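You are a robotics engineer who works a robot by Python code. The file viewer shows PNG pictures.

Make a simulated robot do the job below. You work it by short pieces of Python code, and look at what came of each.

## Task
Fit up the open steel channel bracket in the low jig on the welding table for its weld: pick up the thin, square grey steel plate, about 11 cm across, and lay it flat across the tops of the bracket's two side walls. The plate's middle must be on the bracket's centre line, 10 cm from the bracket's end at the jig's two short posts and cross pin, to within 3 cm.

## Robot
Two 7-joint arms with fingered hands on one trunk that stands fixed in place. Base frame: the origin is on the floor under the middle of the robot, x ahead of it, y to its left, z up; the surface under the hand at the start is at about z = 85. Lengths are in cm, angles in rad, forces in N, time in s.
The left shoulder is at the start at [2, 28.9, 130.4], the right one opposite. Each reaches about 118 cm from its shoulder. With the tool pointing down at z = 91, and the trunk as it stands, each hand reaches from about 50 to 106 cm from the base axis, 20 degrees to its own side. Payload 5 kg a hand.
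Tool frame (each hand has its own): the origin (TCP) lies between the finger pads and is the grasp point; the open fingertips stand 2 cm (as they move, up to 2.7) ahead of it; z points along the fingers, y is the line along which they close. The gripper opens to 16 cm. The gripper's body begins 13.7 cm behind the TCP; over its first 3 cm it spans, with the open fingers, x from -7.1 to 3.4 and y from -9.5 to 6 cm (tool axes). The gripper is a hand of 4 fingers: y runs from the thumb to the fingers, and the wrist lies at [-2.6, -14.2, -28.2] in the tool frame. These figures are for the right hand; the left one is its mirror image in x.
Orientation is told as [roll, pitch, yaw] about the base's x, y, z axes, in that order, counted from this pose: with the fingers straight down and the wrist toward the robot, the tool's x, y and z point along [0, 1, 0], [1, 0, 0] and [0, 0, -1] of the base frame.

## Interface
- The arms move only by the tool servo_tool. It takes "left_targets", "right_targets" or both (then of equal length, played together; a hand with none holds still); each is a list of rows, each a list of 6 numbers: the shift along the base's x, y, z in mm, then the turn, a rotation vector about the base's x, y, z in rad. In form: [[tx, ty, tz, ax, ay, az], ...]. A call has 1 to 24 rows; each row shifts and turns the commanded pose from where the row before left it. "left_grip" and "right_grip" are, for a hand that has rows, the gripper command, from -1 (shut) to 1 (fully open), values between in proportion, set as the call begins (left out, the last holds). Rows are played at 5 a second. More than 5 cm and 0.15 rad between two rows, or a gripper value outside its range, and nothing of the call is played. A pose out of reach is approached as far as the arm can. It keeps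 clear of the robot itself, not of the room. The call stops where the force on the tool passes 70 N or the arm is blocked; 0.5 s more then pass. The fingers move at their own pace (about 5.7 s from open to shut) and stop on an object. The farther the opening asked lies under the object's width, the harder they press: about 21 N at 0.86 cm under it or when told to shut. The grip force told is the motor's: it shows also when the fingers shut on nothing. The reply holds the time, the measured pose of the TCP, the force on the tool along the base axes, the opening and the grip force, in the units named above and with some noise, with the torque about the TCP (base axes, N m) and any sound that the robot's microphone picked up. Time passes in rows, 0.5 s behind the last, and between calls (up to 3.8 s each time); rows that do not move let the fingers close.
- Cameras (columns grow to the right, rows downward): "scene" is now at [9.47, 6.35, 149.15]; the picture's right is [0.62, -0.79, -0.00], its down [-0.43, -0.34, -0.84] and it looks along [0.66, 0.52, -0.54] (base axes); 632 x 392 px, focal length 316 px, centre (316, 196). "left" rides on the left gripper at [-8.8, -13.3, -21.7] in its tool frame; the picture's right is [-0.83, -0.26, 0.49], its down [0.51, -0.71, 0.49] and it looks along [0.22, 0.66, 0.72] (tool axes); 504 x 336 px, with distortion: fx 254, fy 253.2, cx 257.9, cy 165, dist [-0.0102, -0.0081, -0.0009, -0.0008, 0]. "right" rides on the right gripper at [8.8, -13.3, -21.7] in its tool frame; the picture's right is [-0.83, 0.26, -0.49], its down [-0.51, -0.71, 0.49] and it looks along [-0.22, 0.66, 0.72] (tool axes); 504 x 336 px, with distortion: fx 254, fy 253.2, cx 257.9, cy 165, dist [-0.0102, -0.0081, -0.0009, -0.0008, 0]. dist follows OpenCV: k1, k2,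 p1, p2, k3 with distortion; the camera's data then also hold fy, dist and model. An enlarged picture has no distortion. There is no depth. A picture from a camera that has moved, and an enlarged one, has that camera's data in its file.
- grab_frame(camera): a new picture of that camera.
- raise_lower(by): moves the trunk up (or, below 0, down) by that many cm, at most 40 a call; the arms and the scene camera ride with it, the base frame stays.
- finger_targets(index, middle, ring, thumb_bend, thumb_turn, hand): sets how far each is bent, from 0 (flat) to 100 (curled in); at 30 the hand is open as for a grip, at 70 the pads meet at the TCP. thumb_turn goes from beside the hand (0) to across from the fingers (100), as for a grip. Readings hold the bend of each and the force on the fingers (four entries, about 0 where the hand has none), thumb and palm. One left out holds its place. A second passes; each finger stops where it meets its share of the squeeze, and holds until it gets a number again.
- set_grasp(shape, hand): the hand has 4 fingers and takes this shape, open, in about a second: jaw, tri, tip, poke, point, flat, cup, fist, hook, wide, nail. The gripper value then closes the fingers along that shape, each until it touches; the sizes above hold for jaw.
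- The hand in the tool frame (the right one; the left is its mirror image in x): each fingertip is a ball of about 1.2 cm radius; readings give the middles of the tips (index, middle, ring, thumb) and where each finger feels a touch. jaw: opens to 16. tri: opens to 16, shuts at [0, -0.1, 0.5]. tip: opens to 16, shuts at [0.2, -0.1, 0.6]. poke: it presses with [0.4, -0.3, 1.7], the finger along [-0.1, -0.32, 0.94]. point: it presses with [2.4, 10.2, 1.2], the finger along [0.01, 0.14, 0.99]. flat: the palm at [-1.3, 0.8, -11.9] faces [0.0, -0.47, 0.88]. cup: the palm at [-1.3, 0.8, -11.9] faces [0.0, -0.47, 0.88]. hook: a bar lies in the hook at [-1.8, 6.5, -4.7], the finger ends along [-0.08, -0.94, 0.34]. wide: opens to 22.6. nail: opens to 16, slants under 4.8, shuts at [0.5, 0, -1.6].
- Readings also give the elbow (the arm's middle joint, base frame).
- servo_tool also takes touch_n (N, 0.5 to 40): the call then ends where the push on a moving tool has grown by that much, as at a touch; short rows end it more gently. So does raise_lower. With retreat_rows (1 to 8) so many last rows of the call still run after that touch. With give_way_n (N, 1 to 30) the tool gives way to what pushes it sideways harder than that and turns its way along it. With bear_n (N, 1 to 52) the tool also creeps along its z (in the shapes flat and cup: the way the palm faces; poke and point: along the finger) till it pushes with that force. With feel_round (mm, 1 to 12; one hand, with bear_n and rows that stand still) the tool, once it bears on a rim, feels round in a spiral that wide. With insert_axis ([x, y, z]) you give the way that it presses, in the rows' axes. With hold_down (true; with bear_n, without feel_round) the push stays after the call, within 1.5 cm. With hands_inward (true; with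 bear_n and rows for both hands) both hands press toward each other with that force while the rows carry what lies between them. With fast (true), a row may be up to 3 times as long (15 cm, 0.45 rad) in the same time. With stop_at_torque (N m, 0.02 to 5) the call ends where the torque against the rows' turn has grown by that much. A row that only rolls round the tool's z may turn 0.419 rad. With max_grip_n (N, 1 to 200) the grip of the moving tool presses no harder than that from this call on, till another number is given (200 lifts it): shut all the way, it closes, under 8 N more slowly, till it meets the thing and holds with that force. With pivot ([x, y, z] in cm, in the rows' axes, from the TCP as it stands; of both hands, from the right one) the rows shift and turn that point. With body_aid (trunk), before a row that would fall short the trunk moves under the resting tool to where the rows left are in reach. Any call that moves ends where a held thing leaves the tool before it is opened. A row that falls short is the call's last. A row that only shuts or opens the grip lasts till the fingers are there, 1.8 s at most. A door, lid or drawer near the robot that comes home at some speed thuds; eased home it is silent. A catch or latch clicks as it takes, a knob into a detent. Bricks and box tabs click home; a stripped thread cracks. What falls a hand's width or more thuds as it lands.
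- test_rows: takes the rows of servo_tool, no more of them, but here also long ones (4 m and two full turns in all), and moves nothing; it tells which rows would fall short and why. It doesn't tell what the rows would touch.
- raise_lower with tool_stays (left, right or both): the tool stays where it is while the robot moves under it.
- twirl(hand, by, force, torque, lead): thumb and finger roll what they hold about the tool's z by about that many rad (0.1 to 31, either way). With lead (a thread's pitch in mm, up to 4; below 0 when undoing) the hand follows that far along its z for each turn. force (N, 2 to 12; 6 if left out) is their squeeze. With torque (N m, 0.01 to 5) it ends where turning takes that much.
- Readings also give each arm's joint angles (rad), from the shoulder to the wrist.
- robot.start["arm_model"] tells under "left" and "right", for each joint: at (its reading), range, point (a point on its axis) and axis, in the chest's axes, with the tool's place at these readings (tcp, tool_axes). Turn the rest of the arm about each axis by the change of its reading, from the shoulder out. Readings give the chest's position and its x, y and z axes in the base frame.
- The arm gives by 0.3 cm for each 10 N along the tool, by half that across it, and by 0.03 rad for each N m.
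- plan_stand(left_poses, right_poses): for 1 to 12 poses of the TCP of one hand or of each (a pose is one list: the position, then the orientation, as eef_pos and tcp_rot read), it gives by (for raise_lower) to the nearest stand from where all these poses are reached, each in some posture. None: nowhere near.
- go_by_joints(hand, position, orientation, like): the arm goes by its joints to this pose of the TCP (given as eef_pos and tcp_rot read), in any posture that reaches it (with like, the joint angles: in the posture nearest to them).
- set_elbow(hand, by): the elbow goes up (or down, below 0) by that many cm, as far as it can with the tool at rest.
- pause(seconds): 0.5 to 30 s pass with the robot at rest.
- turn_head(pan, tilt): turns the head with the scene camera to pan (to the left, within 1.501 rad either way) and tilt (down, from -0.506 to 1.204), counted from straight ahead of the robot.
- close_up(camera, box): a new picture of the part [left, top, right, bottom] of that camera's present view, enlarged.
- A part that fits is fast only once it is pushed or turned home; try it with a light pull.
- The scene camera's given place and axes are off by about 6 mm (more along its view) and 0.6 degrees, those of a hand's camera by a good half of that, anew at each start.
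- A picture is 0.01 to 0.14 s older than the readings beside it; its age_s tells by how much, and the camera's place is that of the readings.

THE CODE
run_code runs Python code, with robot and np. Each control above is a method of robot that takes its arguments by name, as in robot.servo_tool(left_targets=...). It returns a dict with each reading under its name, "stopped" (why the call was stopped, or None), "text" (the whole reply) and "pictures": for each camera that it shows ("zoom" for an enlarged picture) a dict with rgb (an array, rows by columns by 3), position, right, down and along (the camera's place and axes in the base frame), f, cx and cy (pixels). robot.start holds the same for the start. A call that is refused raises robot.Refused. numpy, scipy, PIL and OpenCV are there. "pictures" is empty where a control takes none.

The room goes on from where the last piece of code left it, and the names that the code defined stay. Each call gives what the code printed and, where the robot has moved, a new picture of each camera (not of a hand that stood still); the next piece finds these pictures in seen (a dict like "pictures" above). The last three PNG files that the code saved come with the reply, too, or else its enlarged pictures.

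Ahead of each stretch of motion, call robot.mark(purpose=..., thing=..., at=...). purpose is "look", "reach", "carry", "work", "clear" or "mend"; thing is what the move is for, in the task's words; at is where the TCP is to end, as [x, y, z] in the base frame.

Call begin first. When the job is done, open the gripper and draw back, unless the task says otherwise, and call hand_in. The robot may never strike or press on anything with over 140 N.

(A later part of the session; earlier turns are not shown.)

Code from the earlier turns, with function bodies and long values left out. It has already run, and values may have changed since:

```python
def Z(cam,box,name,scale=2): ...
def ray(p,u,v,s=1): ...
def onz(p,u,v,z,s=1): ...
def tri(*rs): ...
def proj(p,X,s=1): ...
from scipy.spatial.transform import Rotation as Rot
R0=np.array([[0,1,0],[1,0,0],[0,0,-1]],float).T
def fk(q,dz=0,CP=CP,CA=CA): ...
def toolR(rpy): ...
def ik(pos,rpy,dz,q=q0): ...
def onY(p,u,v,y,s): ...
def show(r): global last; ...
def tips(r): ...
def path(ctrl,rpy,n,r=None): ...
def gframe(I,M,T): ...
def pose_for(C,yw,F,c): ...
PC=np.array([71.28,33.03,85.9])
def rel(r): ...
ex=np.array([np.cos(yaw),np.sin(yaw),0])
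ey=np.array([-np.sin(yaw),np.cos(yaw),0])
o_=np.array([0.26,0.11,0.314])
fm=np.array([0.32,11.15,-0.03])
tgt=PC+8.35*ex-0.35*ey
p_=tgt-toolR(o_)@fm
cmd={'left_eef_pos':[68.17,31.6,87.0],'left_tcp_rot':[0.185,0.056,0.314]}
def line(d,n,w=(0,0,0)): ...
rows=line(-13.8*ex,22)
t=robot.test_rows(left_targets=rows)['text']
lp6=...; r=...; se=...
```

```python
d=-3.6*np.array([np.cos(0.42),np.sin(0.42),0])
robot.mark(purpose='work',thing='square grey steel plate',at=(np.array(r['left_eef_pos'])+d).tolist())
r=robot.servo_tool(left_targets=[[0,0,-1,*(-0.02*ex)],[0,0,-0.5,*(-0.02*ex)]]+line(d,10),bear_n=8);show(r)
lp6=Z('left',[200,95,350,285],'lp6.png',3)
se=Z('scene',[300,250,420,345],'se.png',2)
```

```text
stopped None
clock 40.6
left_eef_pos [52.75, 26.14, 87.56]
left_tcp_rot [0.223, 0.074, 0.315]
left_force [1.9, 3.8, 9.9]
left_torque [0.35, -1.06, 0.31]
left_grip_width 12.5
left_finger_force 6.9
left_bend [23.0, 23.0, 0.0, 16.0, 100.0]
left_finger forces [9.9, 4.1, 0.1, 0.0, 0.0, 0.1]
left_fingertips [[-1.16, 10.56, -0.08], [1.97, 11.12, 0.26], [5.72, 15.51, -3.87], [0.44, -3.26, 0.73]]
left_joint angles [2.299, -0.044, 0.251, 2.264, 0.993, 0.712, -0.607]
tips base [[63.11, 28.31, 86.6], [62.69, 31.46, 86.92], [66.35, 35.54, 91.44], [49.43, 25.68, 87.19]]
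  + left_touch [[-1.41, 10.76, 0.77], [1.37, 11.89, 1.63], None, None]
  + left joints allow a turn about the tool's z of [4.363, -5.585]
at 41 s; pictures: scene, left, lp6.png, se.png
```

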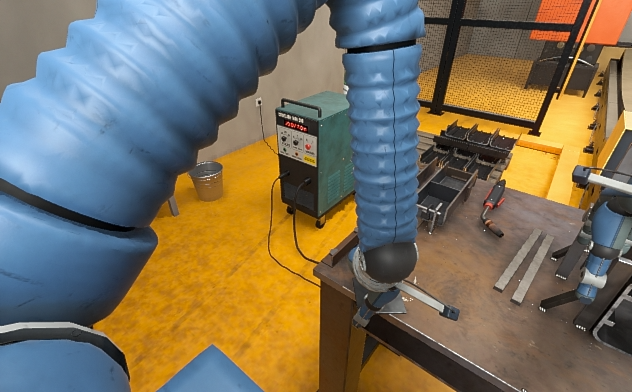

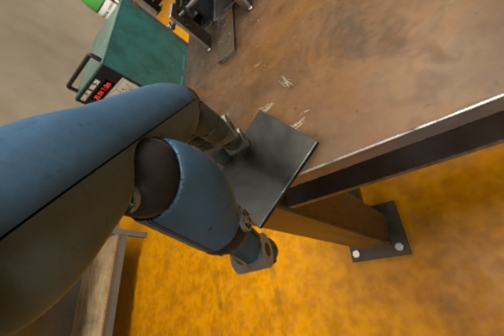

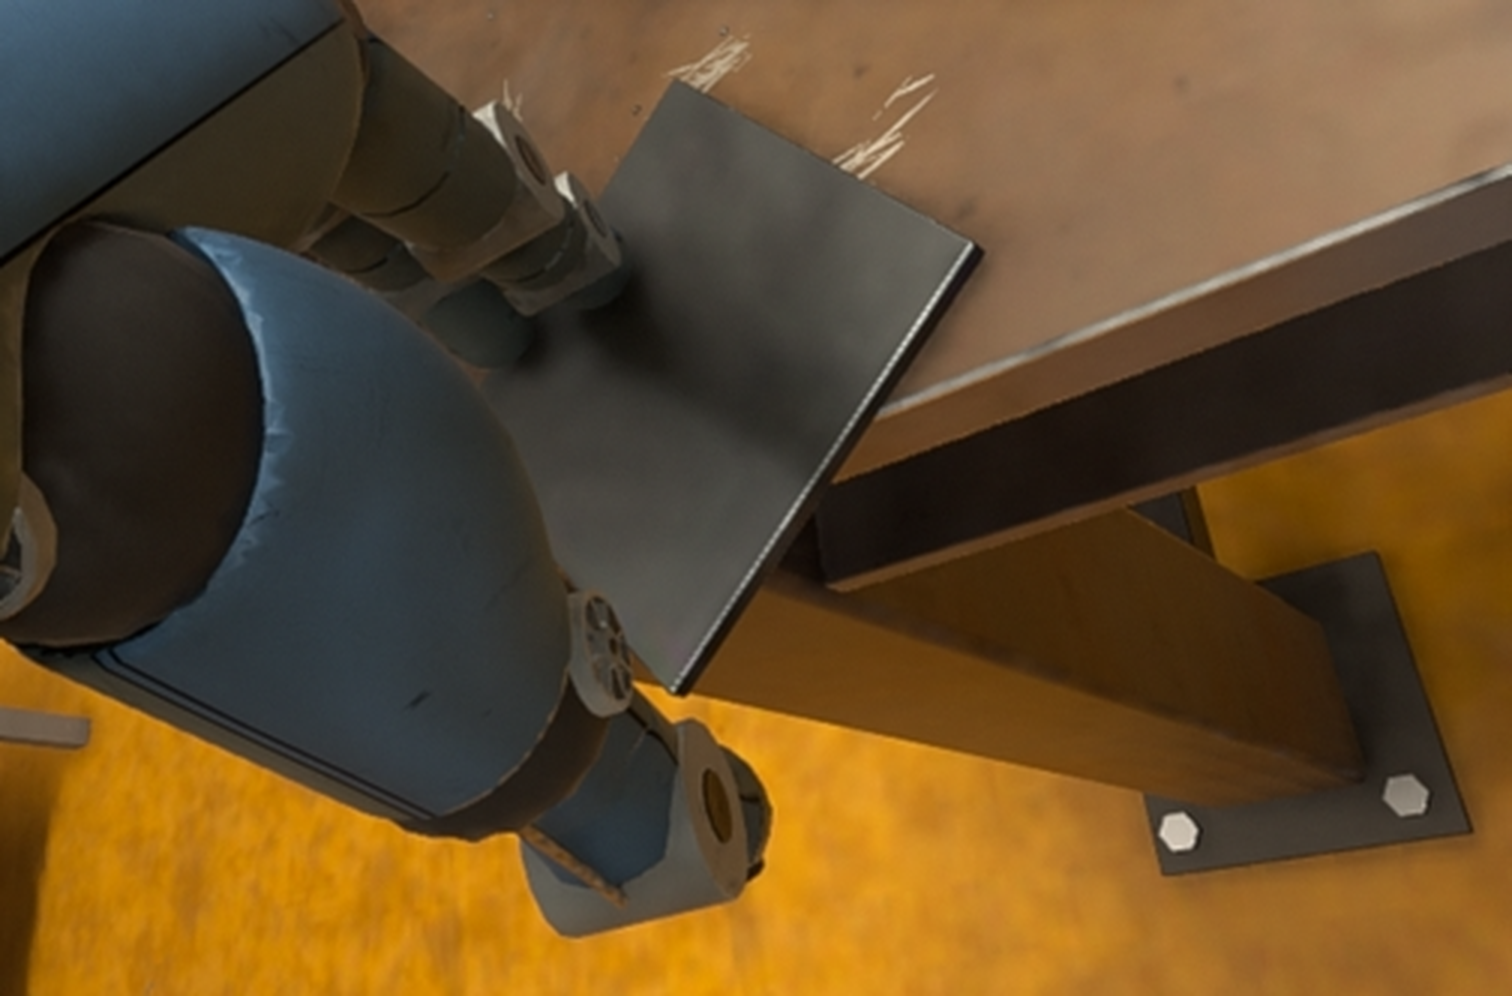

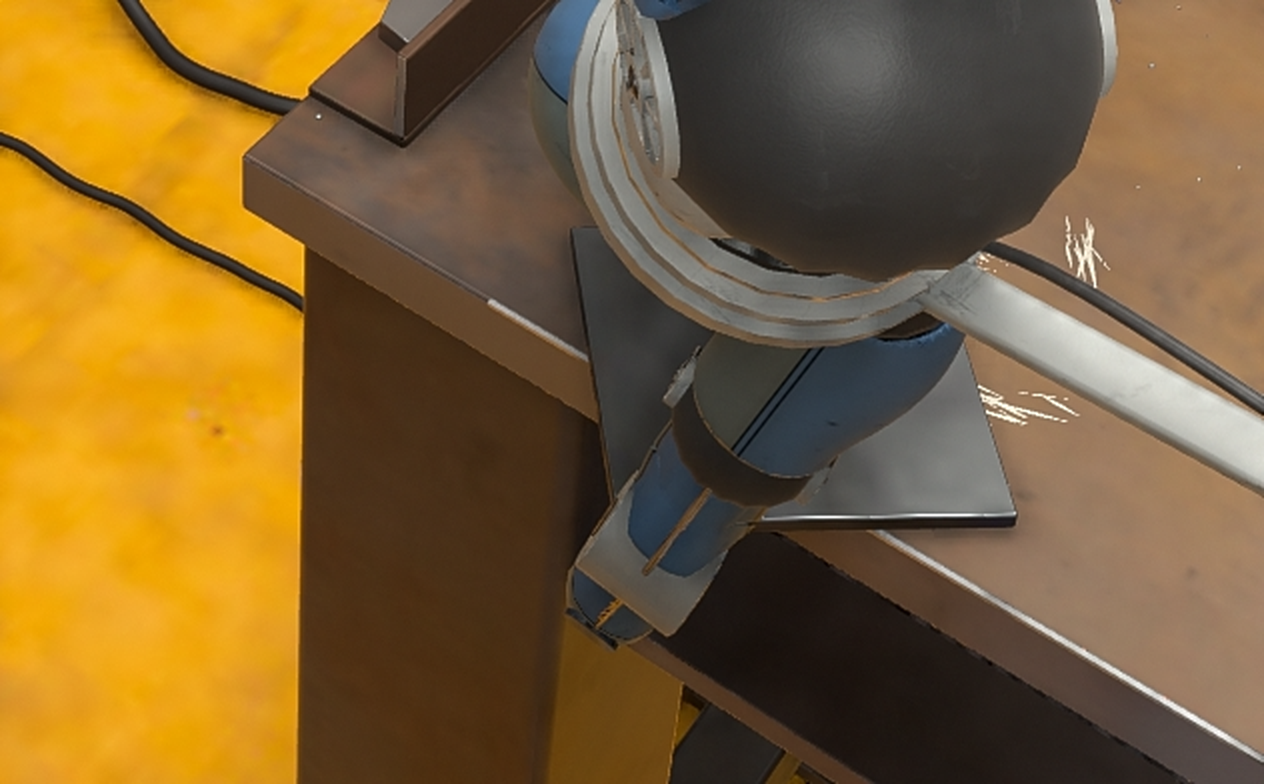

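```python
for zt in (85.0,85.2,85.4):
    B=np.array([onz(se,u,v,zt+0.5,2) for u,v in [(571,227),(1017,514),(765,519)]])
    print(zt,B.round(2).tolist(),((B[0]+B[1])/2).round(2),np.arctan2(*(B[2]-B[1])[1::-1])-np.pi/2,onz(se,890,540,zt,2))
    B=np.array([onz(lp6,u,v,zt+0.5,3) for u,v in [(676,78),(976,241),(671,690)]])
    print('  left',B.round(2).tolist(),((B[0]+B[2])/2).round(2),np.arctan2(*(B[0]-B[1])[1::-1]),np.arctan2(*(B[2]-B[1])[1::-1])-np.pi/2,np.linalg.norm(B[0]-B[1]),np.linalg.norm(B[2]-B[1]))
    print('  edge',onz(lp6,890,411,zt,3).round(2),onz(lp6,1500,174,zt,3).round(2))
```

```text
85.0 [[61.32, 34.79, 85.5], [60.03, 18.89, 85.5], [55.45, 24.48, 85.5]] [60.68 26.84 85.5 ] 0.6875827346591201 [57.38621122 21.46935333 85.        ]
  left [[68.25, 25.68, 85.5], [59.8, 18.57, 85.5], [52.5, 27.39, 85.5]] [60.37 26.53 85.5 ] 0.6997935037915616 0.6924093038778509 11.036479520083606 11.448922133866208
  edge [57.13 21.39 85.  ] [57.21  9.87 85.  ]
85.2 [[61.15, 34.7, 85.7], [59.88, 18.85, 85.7], [55.3, 24.42, 85.7]] [60.51 26.77 85.7 ] 0.687582734659121 [57.23670666 21.42108701 85.2       ]
  left [[68.04, 25.54, 85.7], [59.68, 18.49, 85.7], [52.43, 27.23, 85.7]] [60.24 26.38 85.7 ] 0.6997935037915614 0.6924093038778514 10.936872304198374 11.345592511719403
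  edge [57.03 21.29 85.2 ] [57.11  9.86 85.2 ]
85.4 [[60.99, 34.61, 85.9], [59.72, 18.81, 85.9], [55.16, 24.36, 85.9]] [60.35 26.71 85.9 ] 0.6875827346591206 [57.0872021 21.3728207 85.4      ]
  left [[67.84, 25.39, 85.9], [59.55, 18.41, 85.9], [52.37, 27.07, 85.9]] [60.11 26.23 85.9 ] 0.699793503791561 0.6924093038778518 10.837265088313144 11.242262889572594
  edge [56.93 21.18 85.4 ] [57.01  9.86 85.4 ]
at 41 s; pictures: none, as the robot has not moved
```

```python
F,c,dd,off=gframe((-1.25,11.3,-0.45),(2.0,11.2,0.37),(0.25,-1.9,0.75));print(F.round(3),c,dd,off)
p_,o_=pose_for([59.0,26.3,85.5+2.8],0.72,F,c);print(p_,o_)
st={'left_eef_pos':(np.array(r['left_eef_pos'])+[-1.35,-0.05,-0.3]).tolist(),'left_tcp_rot':[0.22,0.11,0.312]}
s0=np.array(st['left_eef_pos'])
rows=line([-1.3,0,0],5)+path([s0+[0,0,2.2],s0+[0,0,2.2],p_],[0.22,0.11,0.312],14,st)
w=Rot.from_matrix(toolR(o_)@toolR(st['left_tcp_rot']).T).as_rotvec()
for i,row in enumerate(line([0,0,0],10,w)): rows[9+i][3:]=row[3:]
print(np.cumsum(rows,0).round(2)[5:11])
t=robot.test_rows(left_targets=rows)['text'];print(t)
if t.startswith('every'):
    robot.mark(purpose='reach',thing='square grey steel plate',at=p_.tolist())
    r=robot.servo_tool(left_targets=rows);show(r)
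    r=robot.finger_targets(ring=70,hand='left');show(r)
    r=robot.pause(seconds=1.0);show(r)
    lp7=Z('left',[180,105,350,285],'lp7.png',3)
    se=Z('scene',[300,250,440,355],'se.png',2)
```

```text
[[ 0.044  0.969  0.242]
 [ 0.998 -0.03  -0.06 ]
 [-0.051  0.245 -0.968]] [0.3125 4.675  0.355 ] 13.166121792916972 -0.46417877383265455
[55.66178325 23.03927167 88.85069586] [0.24534189 0.06051188 0.69011987]
[[-1.300e+01 -0.000e+00  8.500e-01  0.000e+00  0.000e+00  0.000e+00]
 [-1.299e+01 -0.000e+00  3.340e+00  0.000e+00  0.000e+00  0.000e+00]
 [-1.291e+01 -6.000e-02  7.350e+00  0.000e+00  0.000e+00  0.000e+00]
 [-1.233e+01 -4.800e-01  1.263e+01  0.000e+00  0.000e+00  0.000e+00]
 [-9.340e+00 -2.620e+00  1.764e+01  0.000e+00 -0.000e+00  1.000e-02]
 [-3.750e+00 -6.620e+00  1.928e+01  0.000e+00 -0.000e+00  4.000e-02]]
every row is in reach
left fingertips at the last pose, as now bent (base frame): [[64.3, 28.7, 87.7], [62.6, 31.4, 88.0], [64.6, 36.4, 92.7], [52.3, 21.3, 88.1]]
stopped None
clock 44.8
left_eef_pos [55.26, 22.99, 88.56]
left_tcp_rot [0.249, 0.061, 0.685]
left_force [0.0, 0.1, 0.5]
left_torque [0.0, -0.03, -0.02]
left_grip_width 13.26
left_finger_force 0.0
left_bend [20.0, 23.0, 0.0, 15.0, 100.0]
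left_finger forces [0.1, 0.0, 0.1, 0.0, 0.0, 0.0]
left_fingertips [[-1.34, 11.29, -0.55], [1.93, 11.17, 0.41], [5.72, 15.51, -3.87], [0.44, -3.26, 0.73]]
left_joint angles [2.3, -0.183, 0.305, 2.063, 1.641, 0.726, -0.799]
tips base [[64.9, 29.02, 88.07], [62.65, 31.57, 87.96], [64.59, 36.54, 92.77], [52.33, 21.38, 88.16]]
  + left joints allow a turn about the tool's z of [4.712, -5.061]
stopped None
clock 46.2
left_eef_pos [55.26, 23.01, 88.56]
left_tcp_rot [0.249, 0.059, 0.684]
left_force [0.1, -0.2, -0.2]
left_torque [0.01, 0.01, 0.01]
left_grip_width 13.21
left_finger_force 0.0
left_bend [20.0, 23.0, 18.0, 34.0, 100.0]
left_finger forces [0.0, 0.0, 0.0, 0.0, 0.1, 0.0]
left_fingertips [[-1.34, 11.29, -0.55], [1.93, 11.17, 0.41], [6.1, 12.15, -1.06], [0.44, -3.26, 0.73]]
left_joint angles [2.3, -0.185, 0.305, 2.063, 1.637, 0.724, -0.796]
tips base [[64.91, 29.03, 88.1], [62.66, 31.59, 87.98], [61.21, 35.15, 90.37], [52.33, 21.4, 88.15]]
  + left_mean force [-0.3, 0.21, -0.28]
  + right_mean force [0.03, 0.0, -0.12]
stopped None
clock 47.2
left_eef_pos [55.26, 23.01, 88.56]
left_tcp_rot [0.249, 0.059, 0.684]
left_force [-0.7, -0.1, 0.1]
left_torque [-0.02, 0.0, 0.01]
left_grip_width 13.22
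left_finger_force 0.0
left_bend [20.0, 23.0, 32.0, 68.0, 100.0]
left_finger forces [0.0, 0.0, 0.1, 0.0, 0.1, 0.1]
left_fingertips [[-1.34, 11.29, -0.55], [1.93, 11.17, 0.41], [5.86, 8.77, 0.23], [0.44, -3.26, 0.73]]
left_joint angles [2.3, -0.185, 0.305, 2.063, 1.637, 0.724, -0.796]
tips base [[64.91, 29.03, 88.1], [62.66, 31.59, 87.98], [58.48, 33.03, 89.26], [52.33, 21.4, 88.15]]
  + left_mean force [-0.05, -0.12, 0.19]
  + right_mean force [0.02, 0.09, -0.15]
at 47 s; pictures: scene, left, lp7.png, se.png
```

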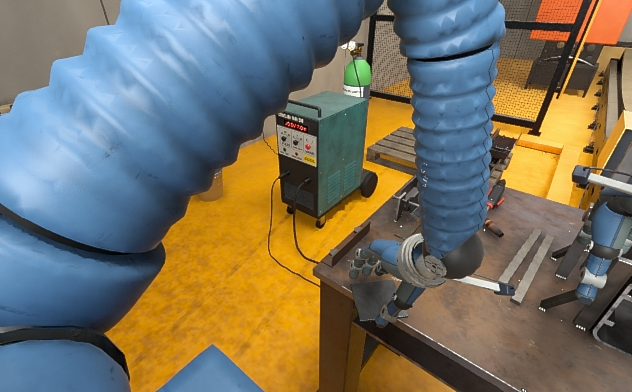

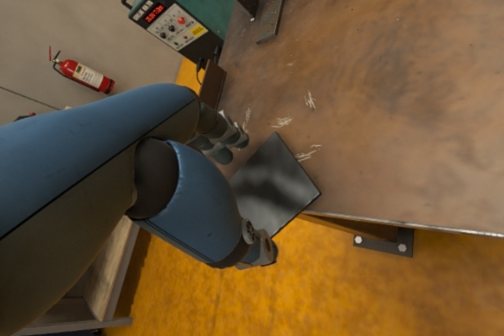

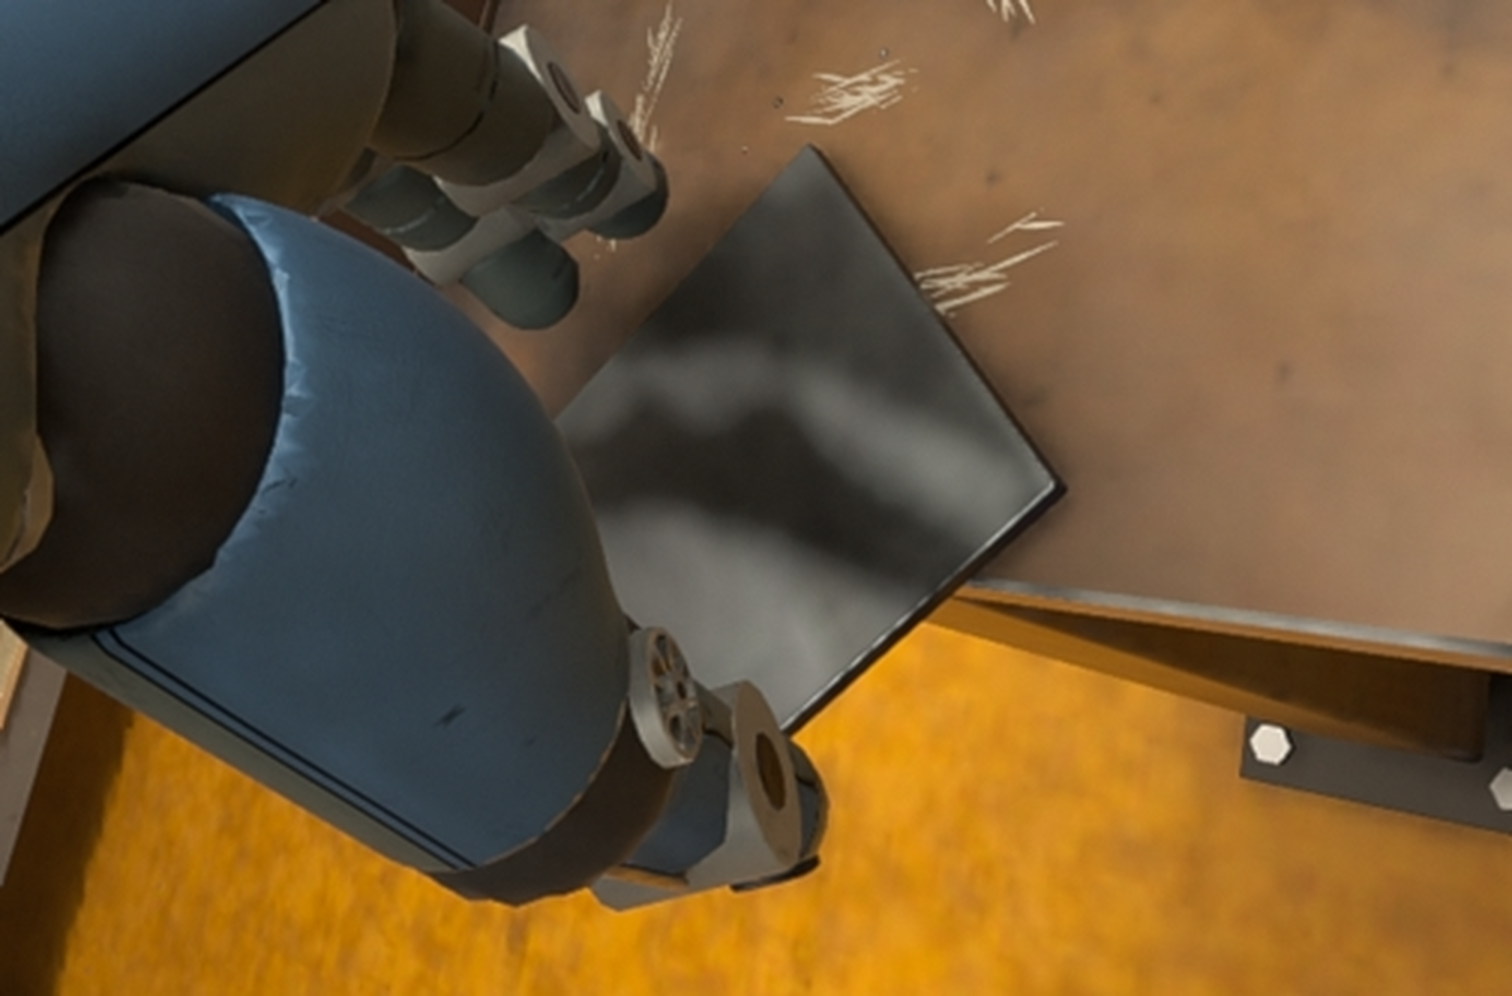

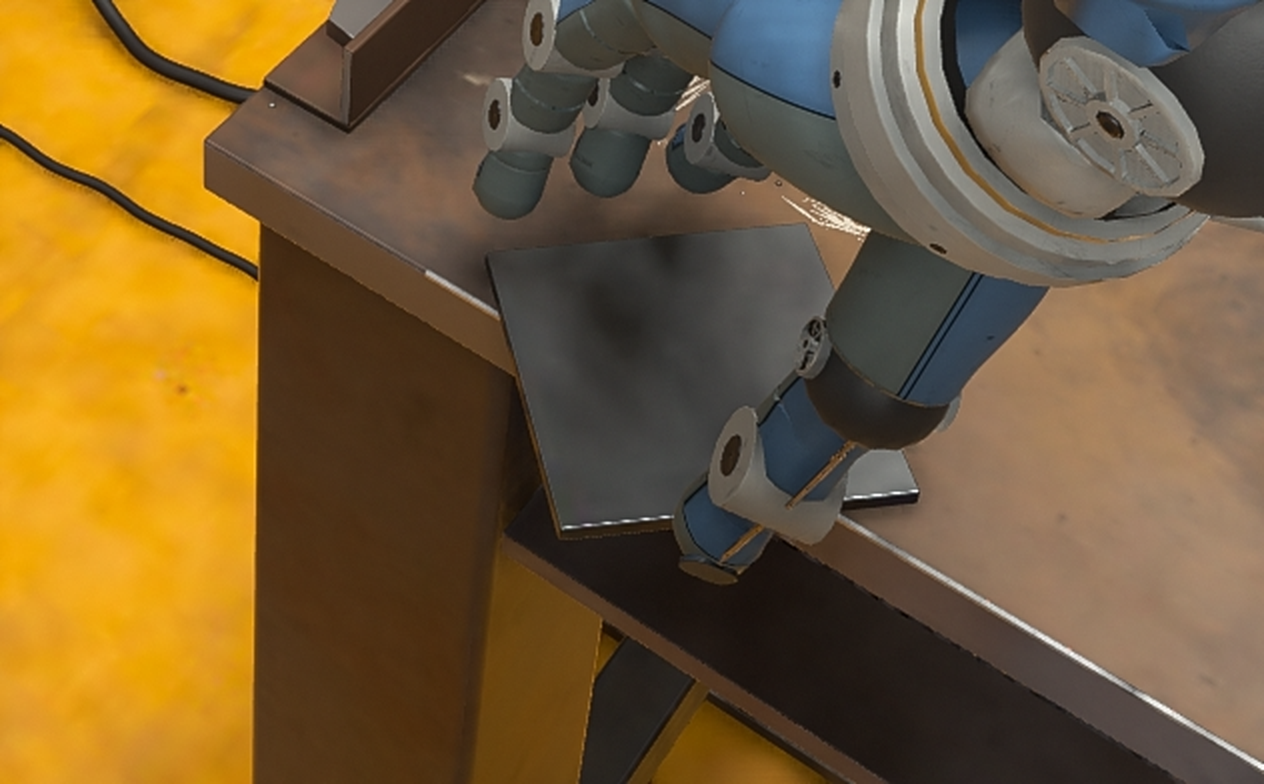

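```python
for zt in (85.2,85.35):
    B=np.array([onz(se,u,v,zt+0.5,2) for u,v in [(486,254),(806,223),(918,489),(559,525)]])
    print(zt,B.round(2).tolist(),B.mean(0).round(2),np.arctan2(*(B[0]+B[1]-B[2]-B[3])[1::-1]),np.arctan2(*(B[0]-B[1]-B[2]+B[3])[1::-1])-np.pi/2,onz(se,850,522,zt,2))
    B=np.array([onz(lp7,u,v,zt+0.5,3) for u,v in [(808,143),(1060,483),(780,726),(555,420)]])
    print('  left',B.round(2).tolist(),np.arctan2(*(B[0]-B[1])[1::-1]),np.arctan2(*(B[2]-B[1])[1::-1])-np.pi/2,np.arctan2(*(B[3]-B[0])[1::-1])-np.pi/2,np.linalg.norm(B[0]-B[1]))
    print('  edge',onz(lp7,980,585,zt,3).round(2),onz(lp7,1500,655,zt,3).round(2))
r=robot.pause(seconds=3.0);show(r)
se=Z('scene',[300,250,440,355],'se.png',2)
```

```text
85.2 [[58.97, 33.89, 85.7], [67.05, 25.82, 85.7], [59.32, 18.13, 85.7], [51.33, 26.26, 85.7]] [59.17 26.03 85.7 ] 0.7838597427835239 0.7813614578441421 [57.30294153 19.3751005  85.2       ]
  left [[66.85, 25.77, 85.7], [59.13, 17.82, 85.7], [53.74, 23.28, 85.7], [59.84, 32.58, 85.7]] 0.8002386033361869 0.7789672551122289 0.7999424465129783 11.082446121304708
  edge [57.14 19.49 85.2 ] [57.13 10.51 85.2 ]
85.35 [[58.86, 33.82, 85.85], [66.91, 25.78, 85.85], [59.2, 18.1, 85.85], [51.23, 26.21, 85.85]] [59.05 25.98 85.85] 0.7838597427835224 0.7813614578441426 [57.19085136 19.34353429 85.35      ]
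  left [[66.77, 25.63, 85.85], [59.1, 17.73, 85.85], [53.74, 23.16, 85.85], [59.81, 32.39, 85.85]] 0.8002386033361869 0.7789672551122293 0.7999424465129783 11.008890062977466
  edge [57.12 19.39 85.35] [57.11 10.48 85.35]
stopped None
clock 50.2
left_eef_pos [55.26, 23.01, 88.56]
left_tcp_rot [0.249, 0.059, 0.684]
left_force [0.1, -0.4, 0.0]
left_torque [0.01, 0.01, 0.01]
left_grip_width 13.22
left_finger_force 0.0
left_bend [20.0, 23.0, 70.0, 68.0, 100.0]
left_finger forces [0.0, 0.0, 0.0, 0.0, 0.0, 0.1]
left_fingertips [[-1.34, 11.29, -0.55], [1.93, 11.17, 0.41], [4.79, 1.3, 0.06], [0.44, -3.26, 0.73]]
left_joint angles [2.3, -0.185, 0.305, 2.063, 1.637, 0.724, -0.796]
tips base [[64.91, 29.03, 88.1], [62.66, 31.59, 87.98], [53.37, 27.48, 89.6], [52.33, 21.4, 88.15]]
  + left_mean force [0.02, -0.13, -0.06]
  + right_mean force [-0.03, -0.08, -0.01]
at 50 s; pictures: scene, se.png
```

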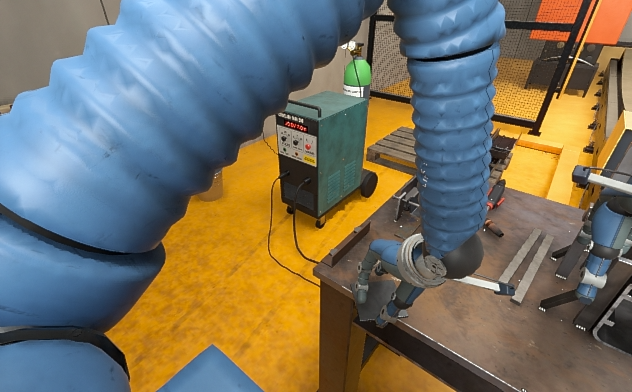

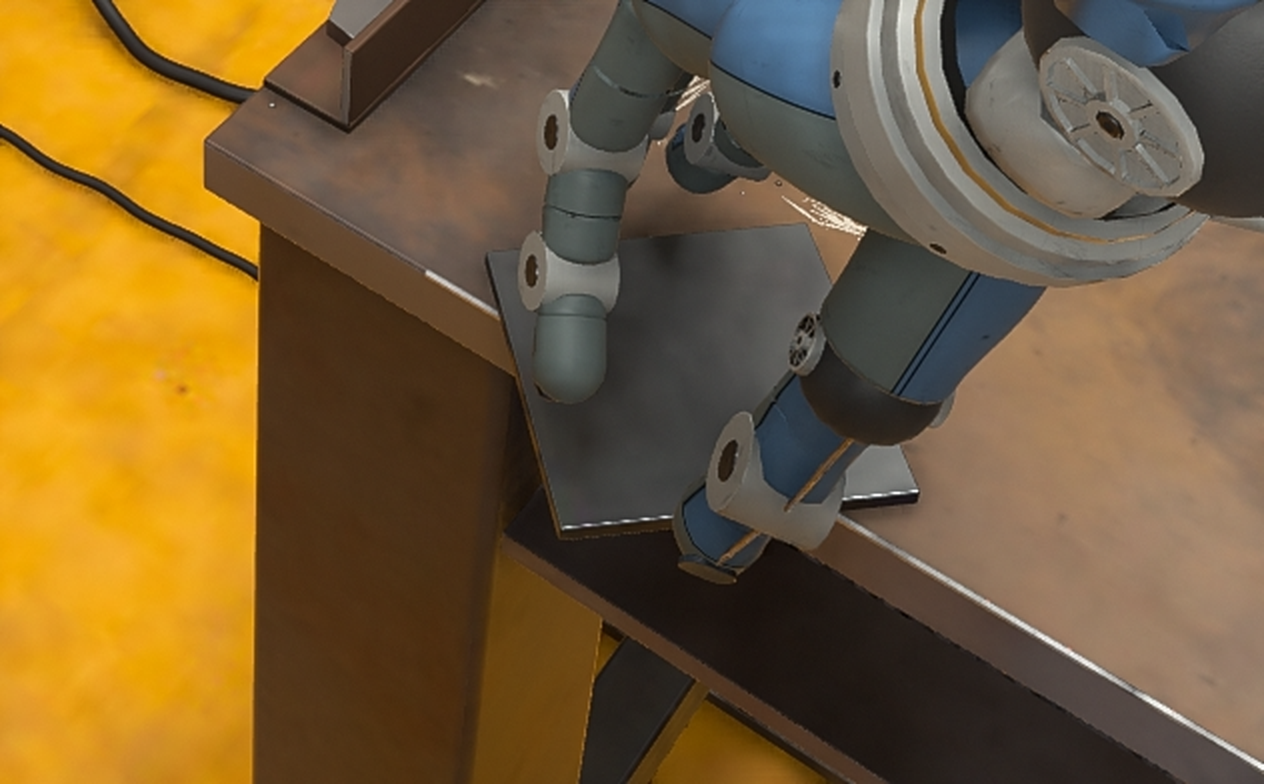

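```python
F,c,dd,off=gframe((-1.28,11.3,-0.48),(1.95,11.15,0.39),(0.25,-1.9,0.75))
def tilt_pose(phi,C=(58.9,25.68),yw=0.785,xe=57.08,zt=85.15,h=0.42):
    Rt=Rot.from_euler('y',-phi).as_matrix();Rz=Rot.from_euler('z',yw).as_matrix()
    E=np.array([xe,C[1],zt]);Cc=E+Rt@(np.array([C[0],C[1],zt+h])+Rz@[0.32,0,0]-E)
    R=Rt@Rz@F.T
    return Cc-R@c,Rot.from_matrix(R@R0.T).as_euler('xyz')
p_,o_=tilt_pose(0.17);print(p_,o_,(p_+np.array(r['left_fingertips'])@toolR(o_).T).round(2))
rows=path([p_+[0,0,2.0],p_+[0,0,0.9]],o_,8)
t=robot.test_rows(left_targets=rows)['text'];print(t)
if t.startswith('every'):
    robot.mark(purpose='reach',thing='square grey steel plate',at=p_.tolist())
    r=robot.servo_tool(left_targets=rows+[[0]*6]*2);show(r)
    lp7=Z('left',[180,105,350,285],'lp7.png',3)
    se=Z('scene',[320,255,440,345],'se.png',2)
```

```text
[55.8063732  22.50266341 85.91047263] [ 0.14581947 -0.06552297  0.74041762] [[65.05 29.05 87.  ]
 [62.71 31.48 86.52]
 [53.53 26.85 86.63]
 [53.07 20.74 85.04]]
every row is in reach
left fingertips at the last pose, as now bent (base frame): [[65.1, 28.9, 87.8], [62.8, 31.3, 87.4], [53.5, 26.7, 87.5], [53.1, 20.7, 85.9]]
stopped None
clock 52.4
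left_eef_pos [55.9, 22.39, 86.71]
left_tcp_rot [0.147, -0.061, 0.739]
left_force [0.6, -0.3, 1.1]
left_torque [0.05, -0.02, -0.02]
left_grip_width 13.21
left_finger_force 0.0
left_bend [20.0, 23.0, 70.0, 68.0, 100.0]
left_finger forces [0.1, 0.0, 0.1, 0.0, 0.0, 0.0]
left_fingertips [[-1.34, 11.29, -0.55], [1.93, 11.17, 0.41], [4.79, 1.3, 0.06], [0.44, -3.26, 0.73]]
left_joint angles [2.225, -0.171, 0.353, 2.107, 1.405, 0.869, -0.435]
tips base [[65.16, 28.93, 87.75], [62.82, 31.36, 87.27], [53.63, 26.75, 87.43], [53.16, 20.63, 85.85]]
  + left_mean force [-0.07, 0.07, 0.16]
  + right_mean force [0.13, -0.14, -0.03]
  + left joints allow a turn about the tool's z of [4.887, -5.061]
at 52 s; pictures: scene, left, lp7.png, se.png
```

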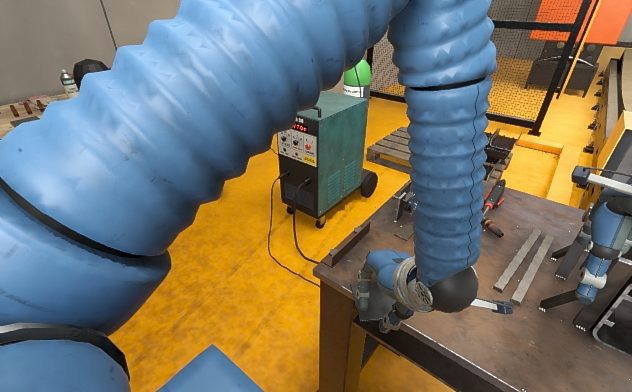

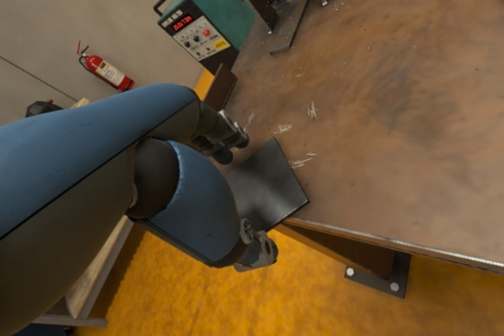

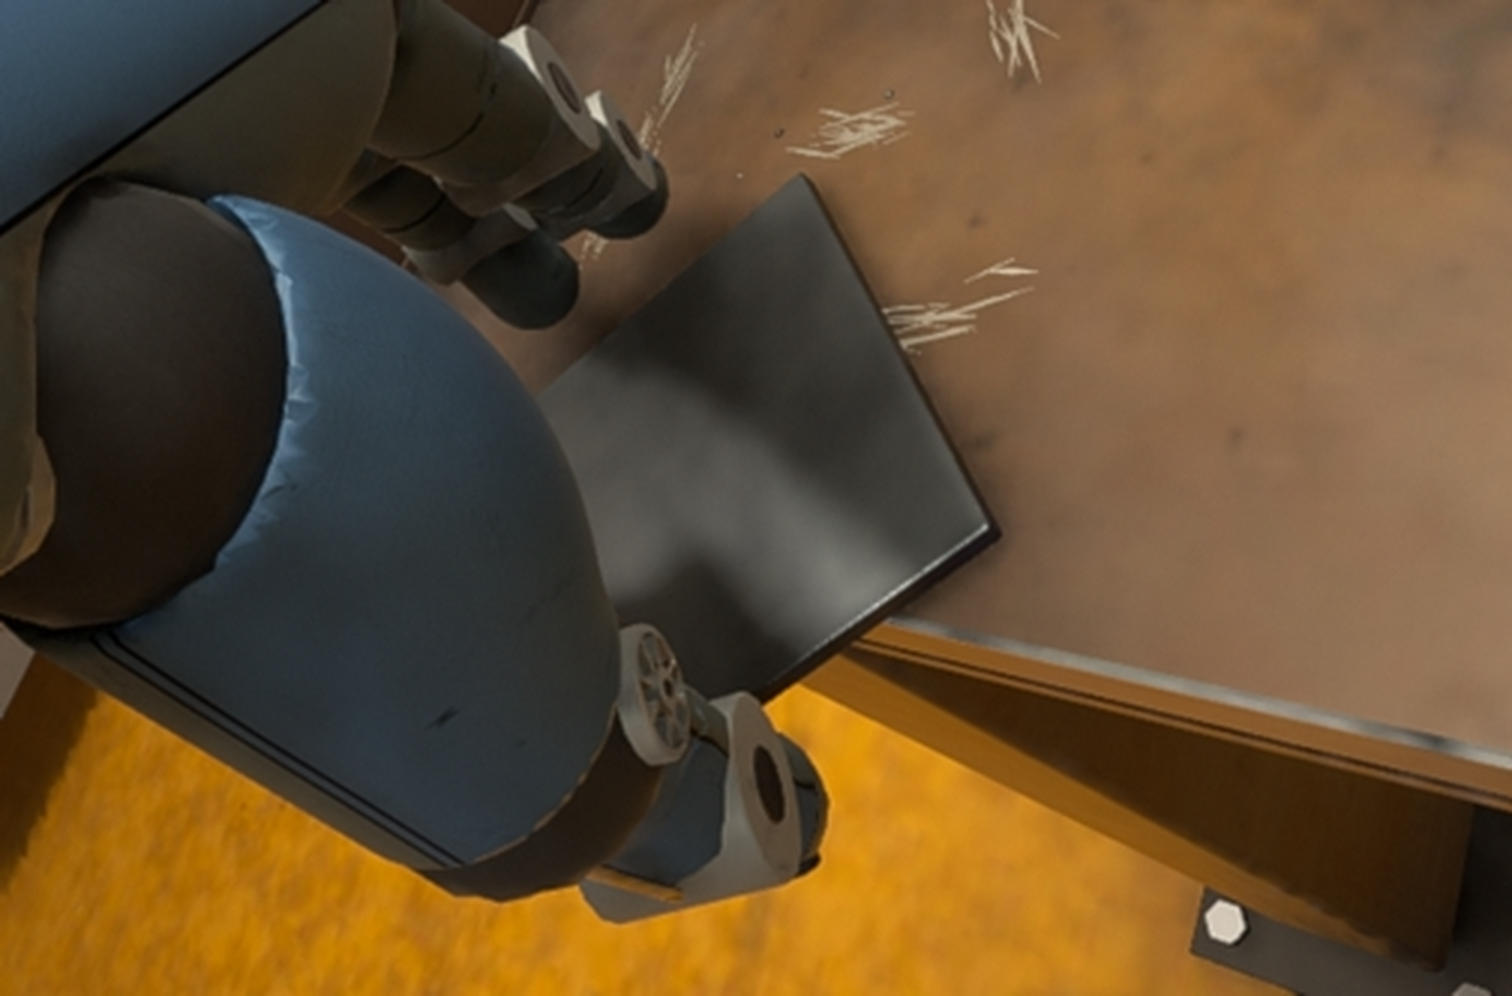

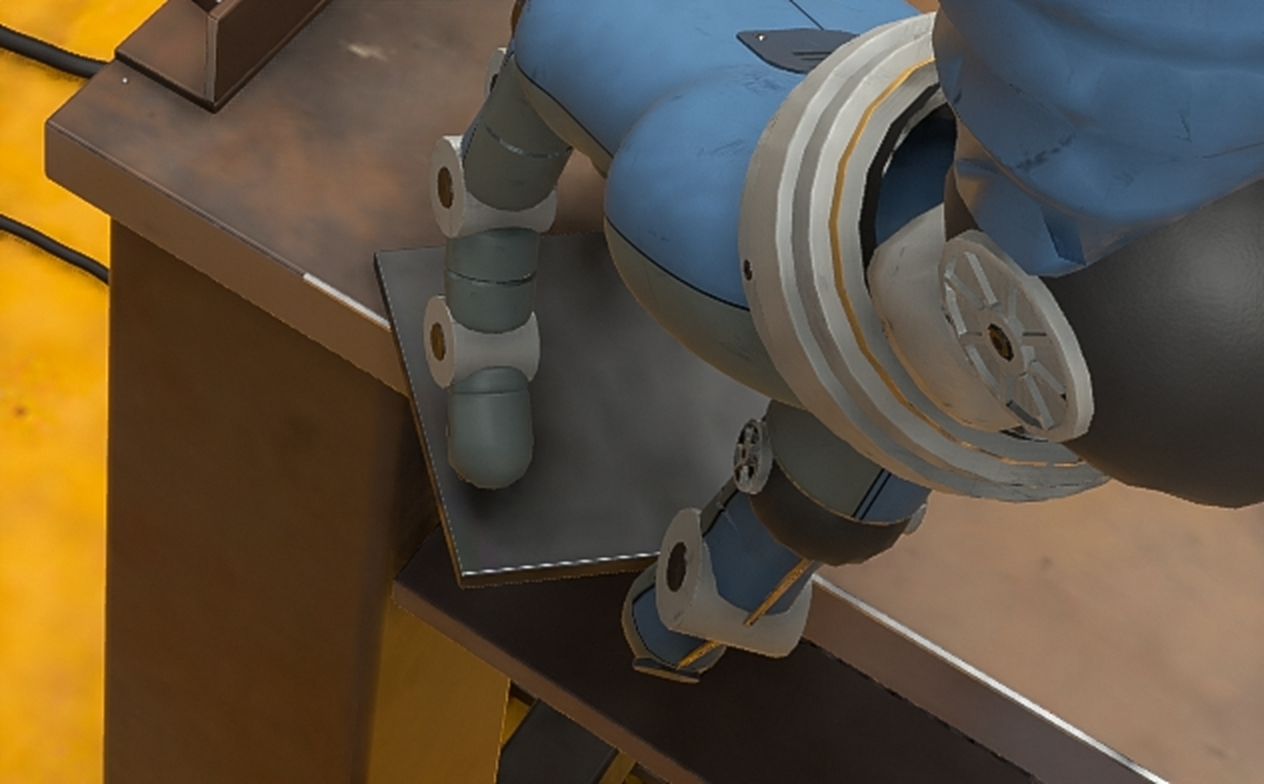

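```python
lp_flat,se_flat=lp7,se
for z in (85.7,85.9):
    B=np.array([onz(lp7,u,v,z,3) for u,v in [(802,171),(991,526)]]);print(B.round(2),np.linalg.norm(B[0]-B[1]),B.mean(0)+5.65*np.array([-.707,.707,0]))
robot.mark(purpose='work',thing='square grey steel plate',at=p_.tolist())
r=robot.servo_tool(left_targets=line([-0.08,0.08,-0.75],8)+[[0]*6]*2);show(r)
lp7=Z('left',[180,105,350,285],'lp7.png',3)
se=Z('scene',[320,255,440,345],'se.png',2)
```

```text
[[66.71 25.47 85.7 ]
 [58.98 17.65 85.7 ]] 10.997593769702789 [58.85467995 25.5542139  85.7       ]
[[66.58 25.26 85.9 ]
 [58.93 17.51 85.9 ]] 10.889668413768508 [58.75851479 25.38012495 85.9       ]
stopped None
clock 55.0
left_eef_pos [55.86, 22.45, 86.3]
left_tcp_rot [0.15, -0.062, 0.739]
left_force [-0.1, -1.6, 4.0]
left_torque [0.16, 0.12, 0.03]
left_grip_width 13.21
left_finger_force 1.5
left_bend [20.0, 23.0, 70.0, 68.0, 100.0]
left_finger forces [0.0, 0.1, 3.2, 0.0, 0.0, 0.0]
left_fingertips [[-1.34, 11.29, -0.55], [1.93, 11.17, 0.41], [4.79, 1.31, 0.02], [0.44, -3.26, 0.73]]
left_joint angles [2.213, -0.176, 0.349, 2.101, 1.4, 0.871, -0.429]
tips base [[65.12, 28.99, 87.34], [62.78, 31.42, 86.88], [53.6, 26.8, 87.08], [53.12, 20.69, 85.44]]
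  + left_mean force [-0.33, -0.21, 3.01]
  + left_touch [None, None, [4.01, 1.11, 1.51], None]
  + right_mean force [0.02, 0.32, -0.1]
  + left joints allow a turn about the tool's z of [4.887, -5.061]
at 55 s; pictures: scene, left, lp7.png, se.png
```

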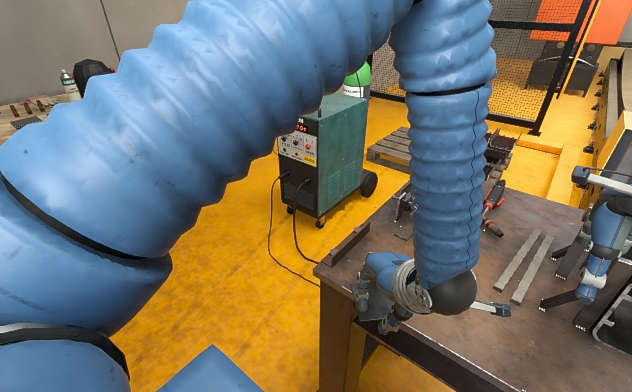

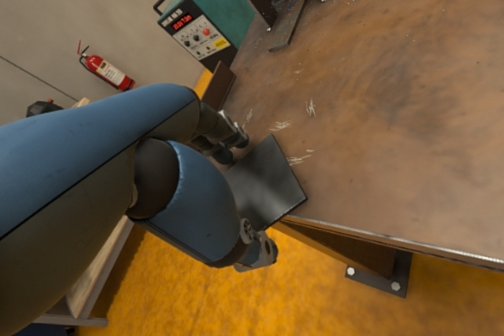

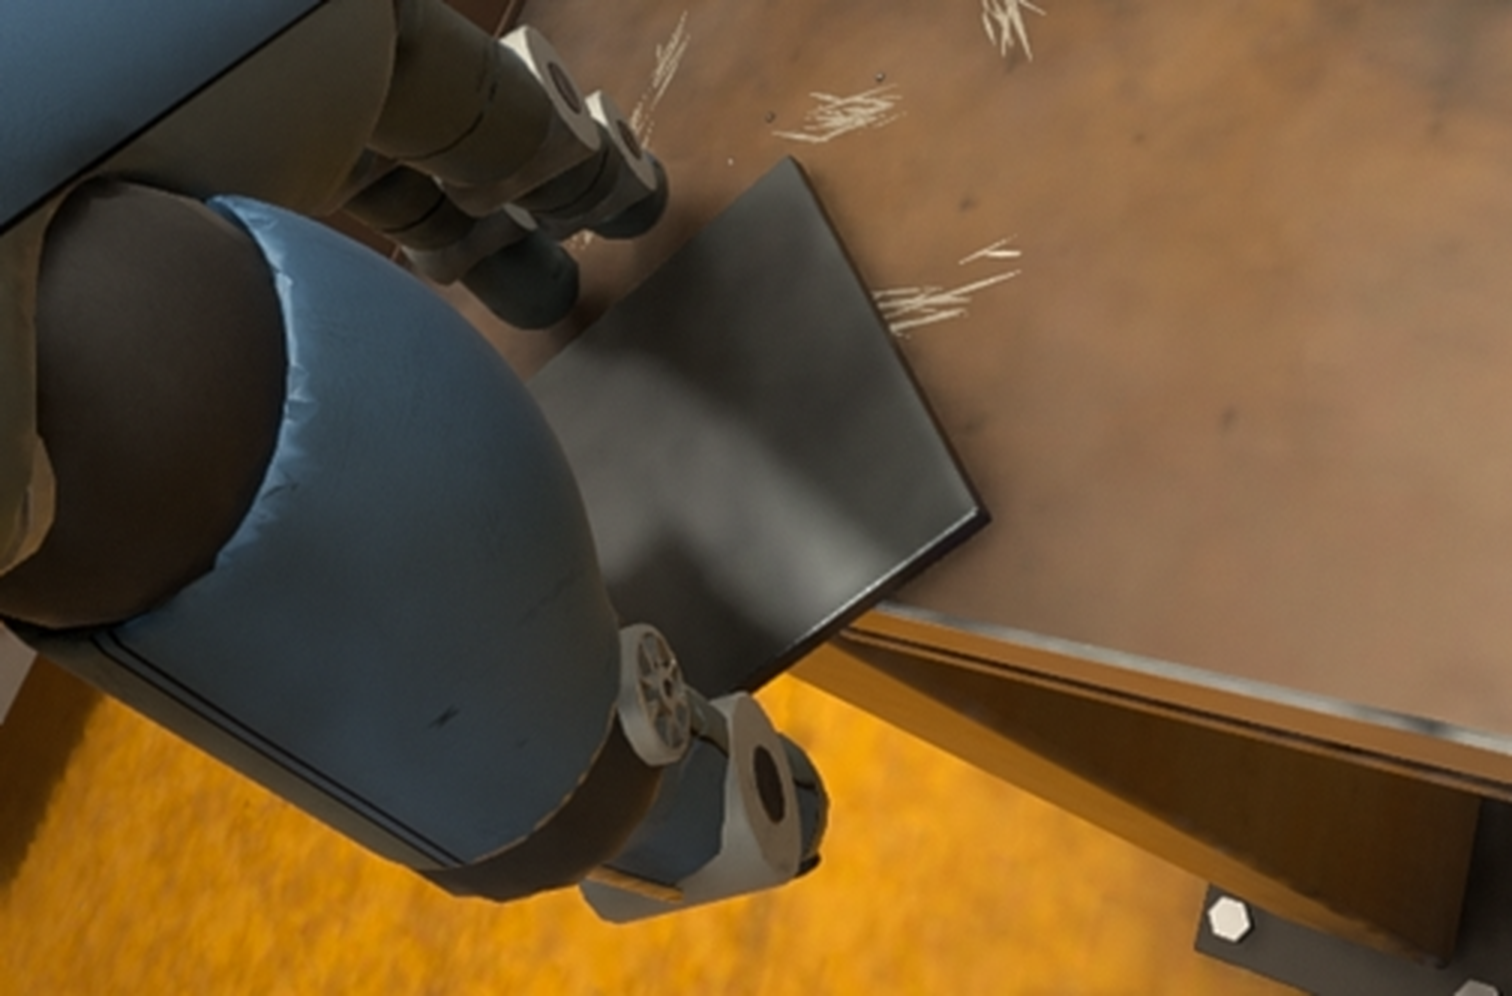

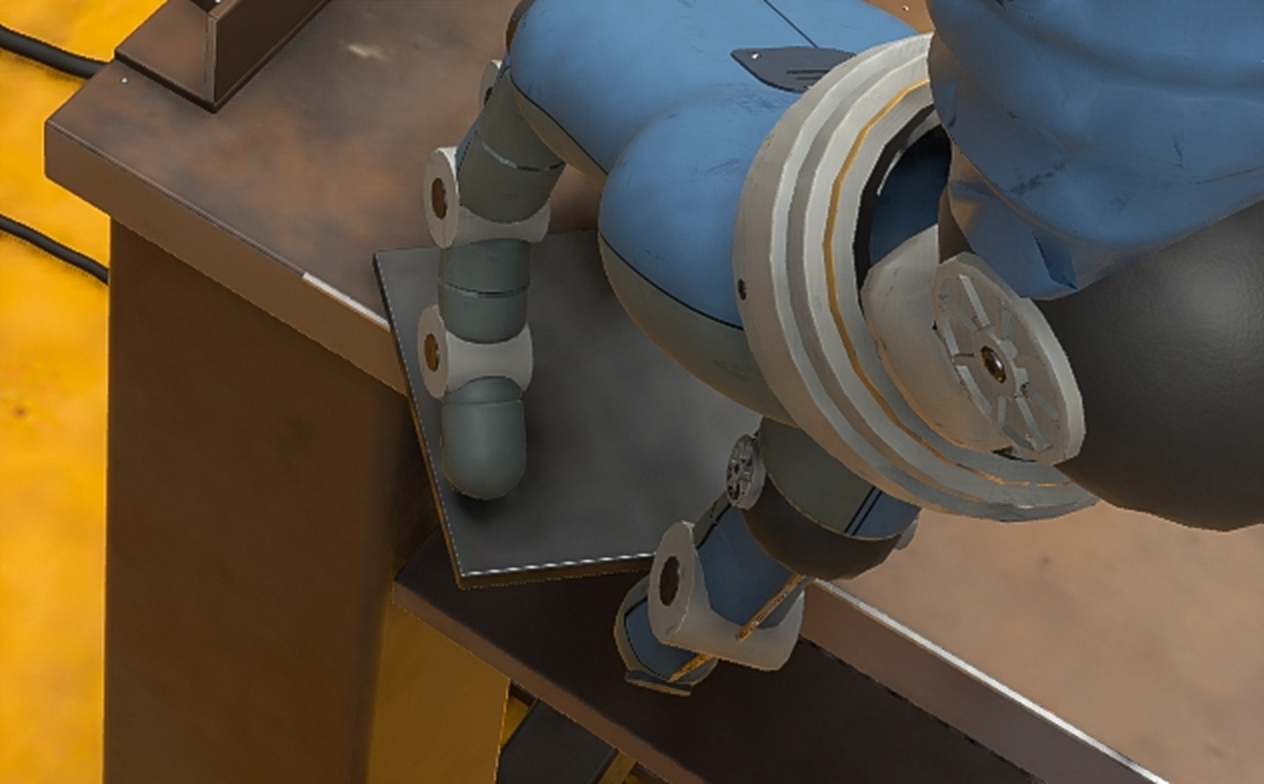

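```python
r=robot.servo_tool(left_targets=line([0,0,-0.3-0.04*7.0],8,[0,-0.04,0])+[[0]*6]*2);show(r)
lp7=Z('left',[180,105,350,285],'lp7.png',3)
se=Z('scene',[320,255,440,345],'se.png',2)
```

```text
stopped None
clock 57.8
left_eef_pos [55.75, 22.51, 85.66]
left_tcp_rot [0.124, -0.091, 0.742]
left_force [-0.7, -0.7, 2.6]
left_torque [0.15, 0.06, 0.06]
left_grip_width 13.6
left_finger_force 2.1
left_bend [19.0, 23.0, 69.0, 68.0, 100.0]
left_finger forces [0.0, 0.0, 3.3, 0.1, 0.0, 0.0]
left_fingertips [[-1.24, 11.64, -0.64], [1.93, 11.17, 0.41], [5.03, 1.48, 0.04], [0.44, -3.26, 0.73]]
left_joint angles [2.196, -0.194, 0.344, 2.115, 1.344, 0.89, -0.339]
tips base [[65.15, 29.35, 87.2], [62.63, 31.49, 86.51], [53.42, 27.15, 86.37], [53.05, 20.75, 84.7]]
  + left_mean force [-1.06, -0.47, 3.15]
  + left_touch [None, None, [4.27, 1.25, 1.43], None]
  + right_mean force [-0.1, 0.05, -0.11]
  + left joints allow a turn about the tool's z of [5.061, -5.061]
at 58 s; pictures: scene, left, lp7.png, se.png
```

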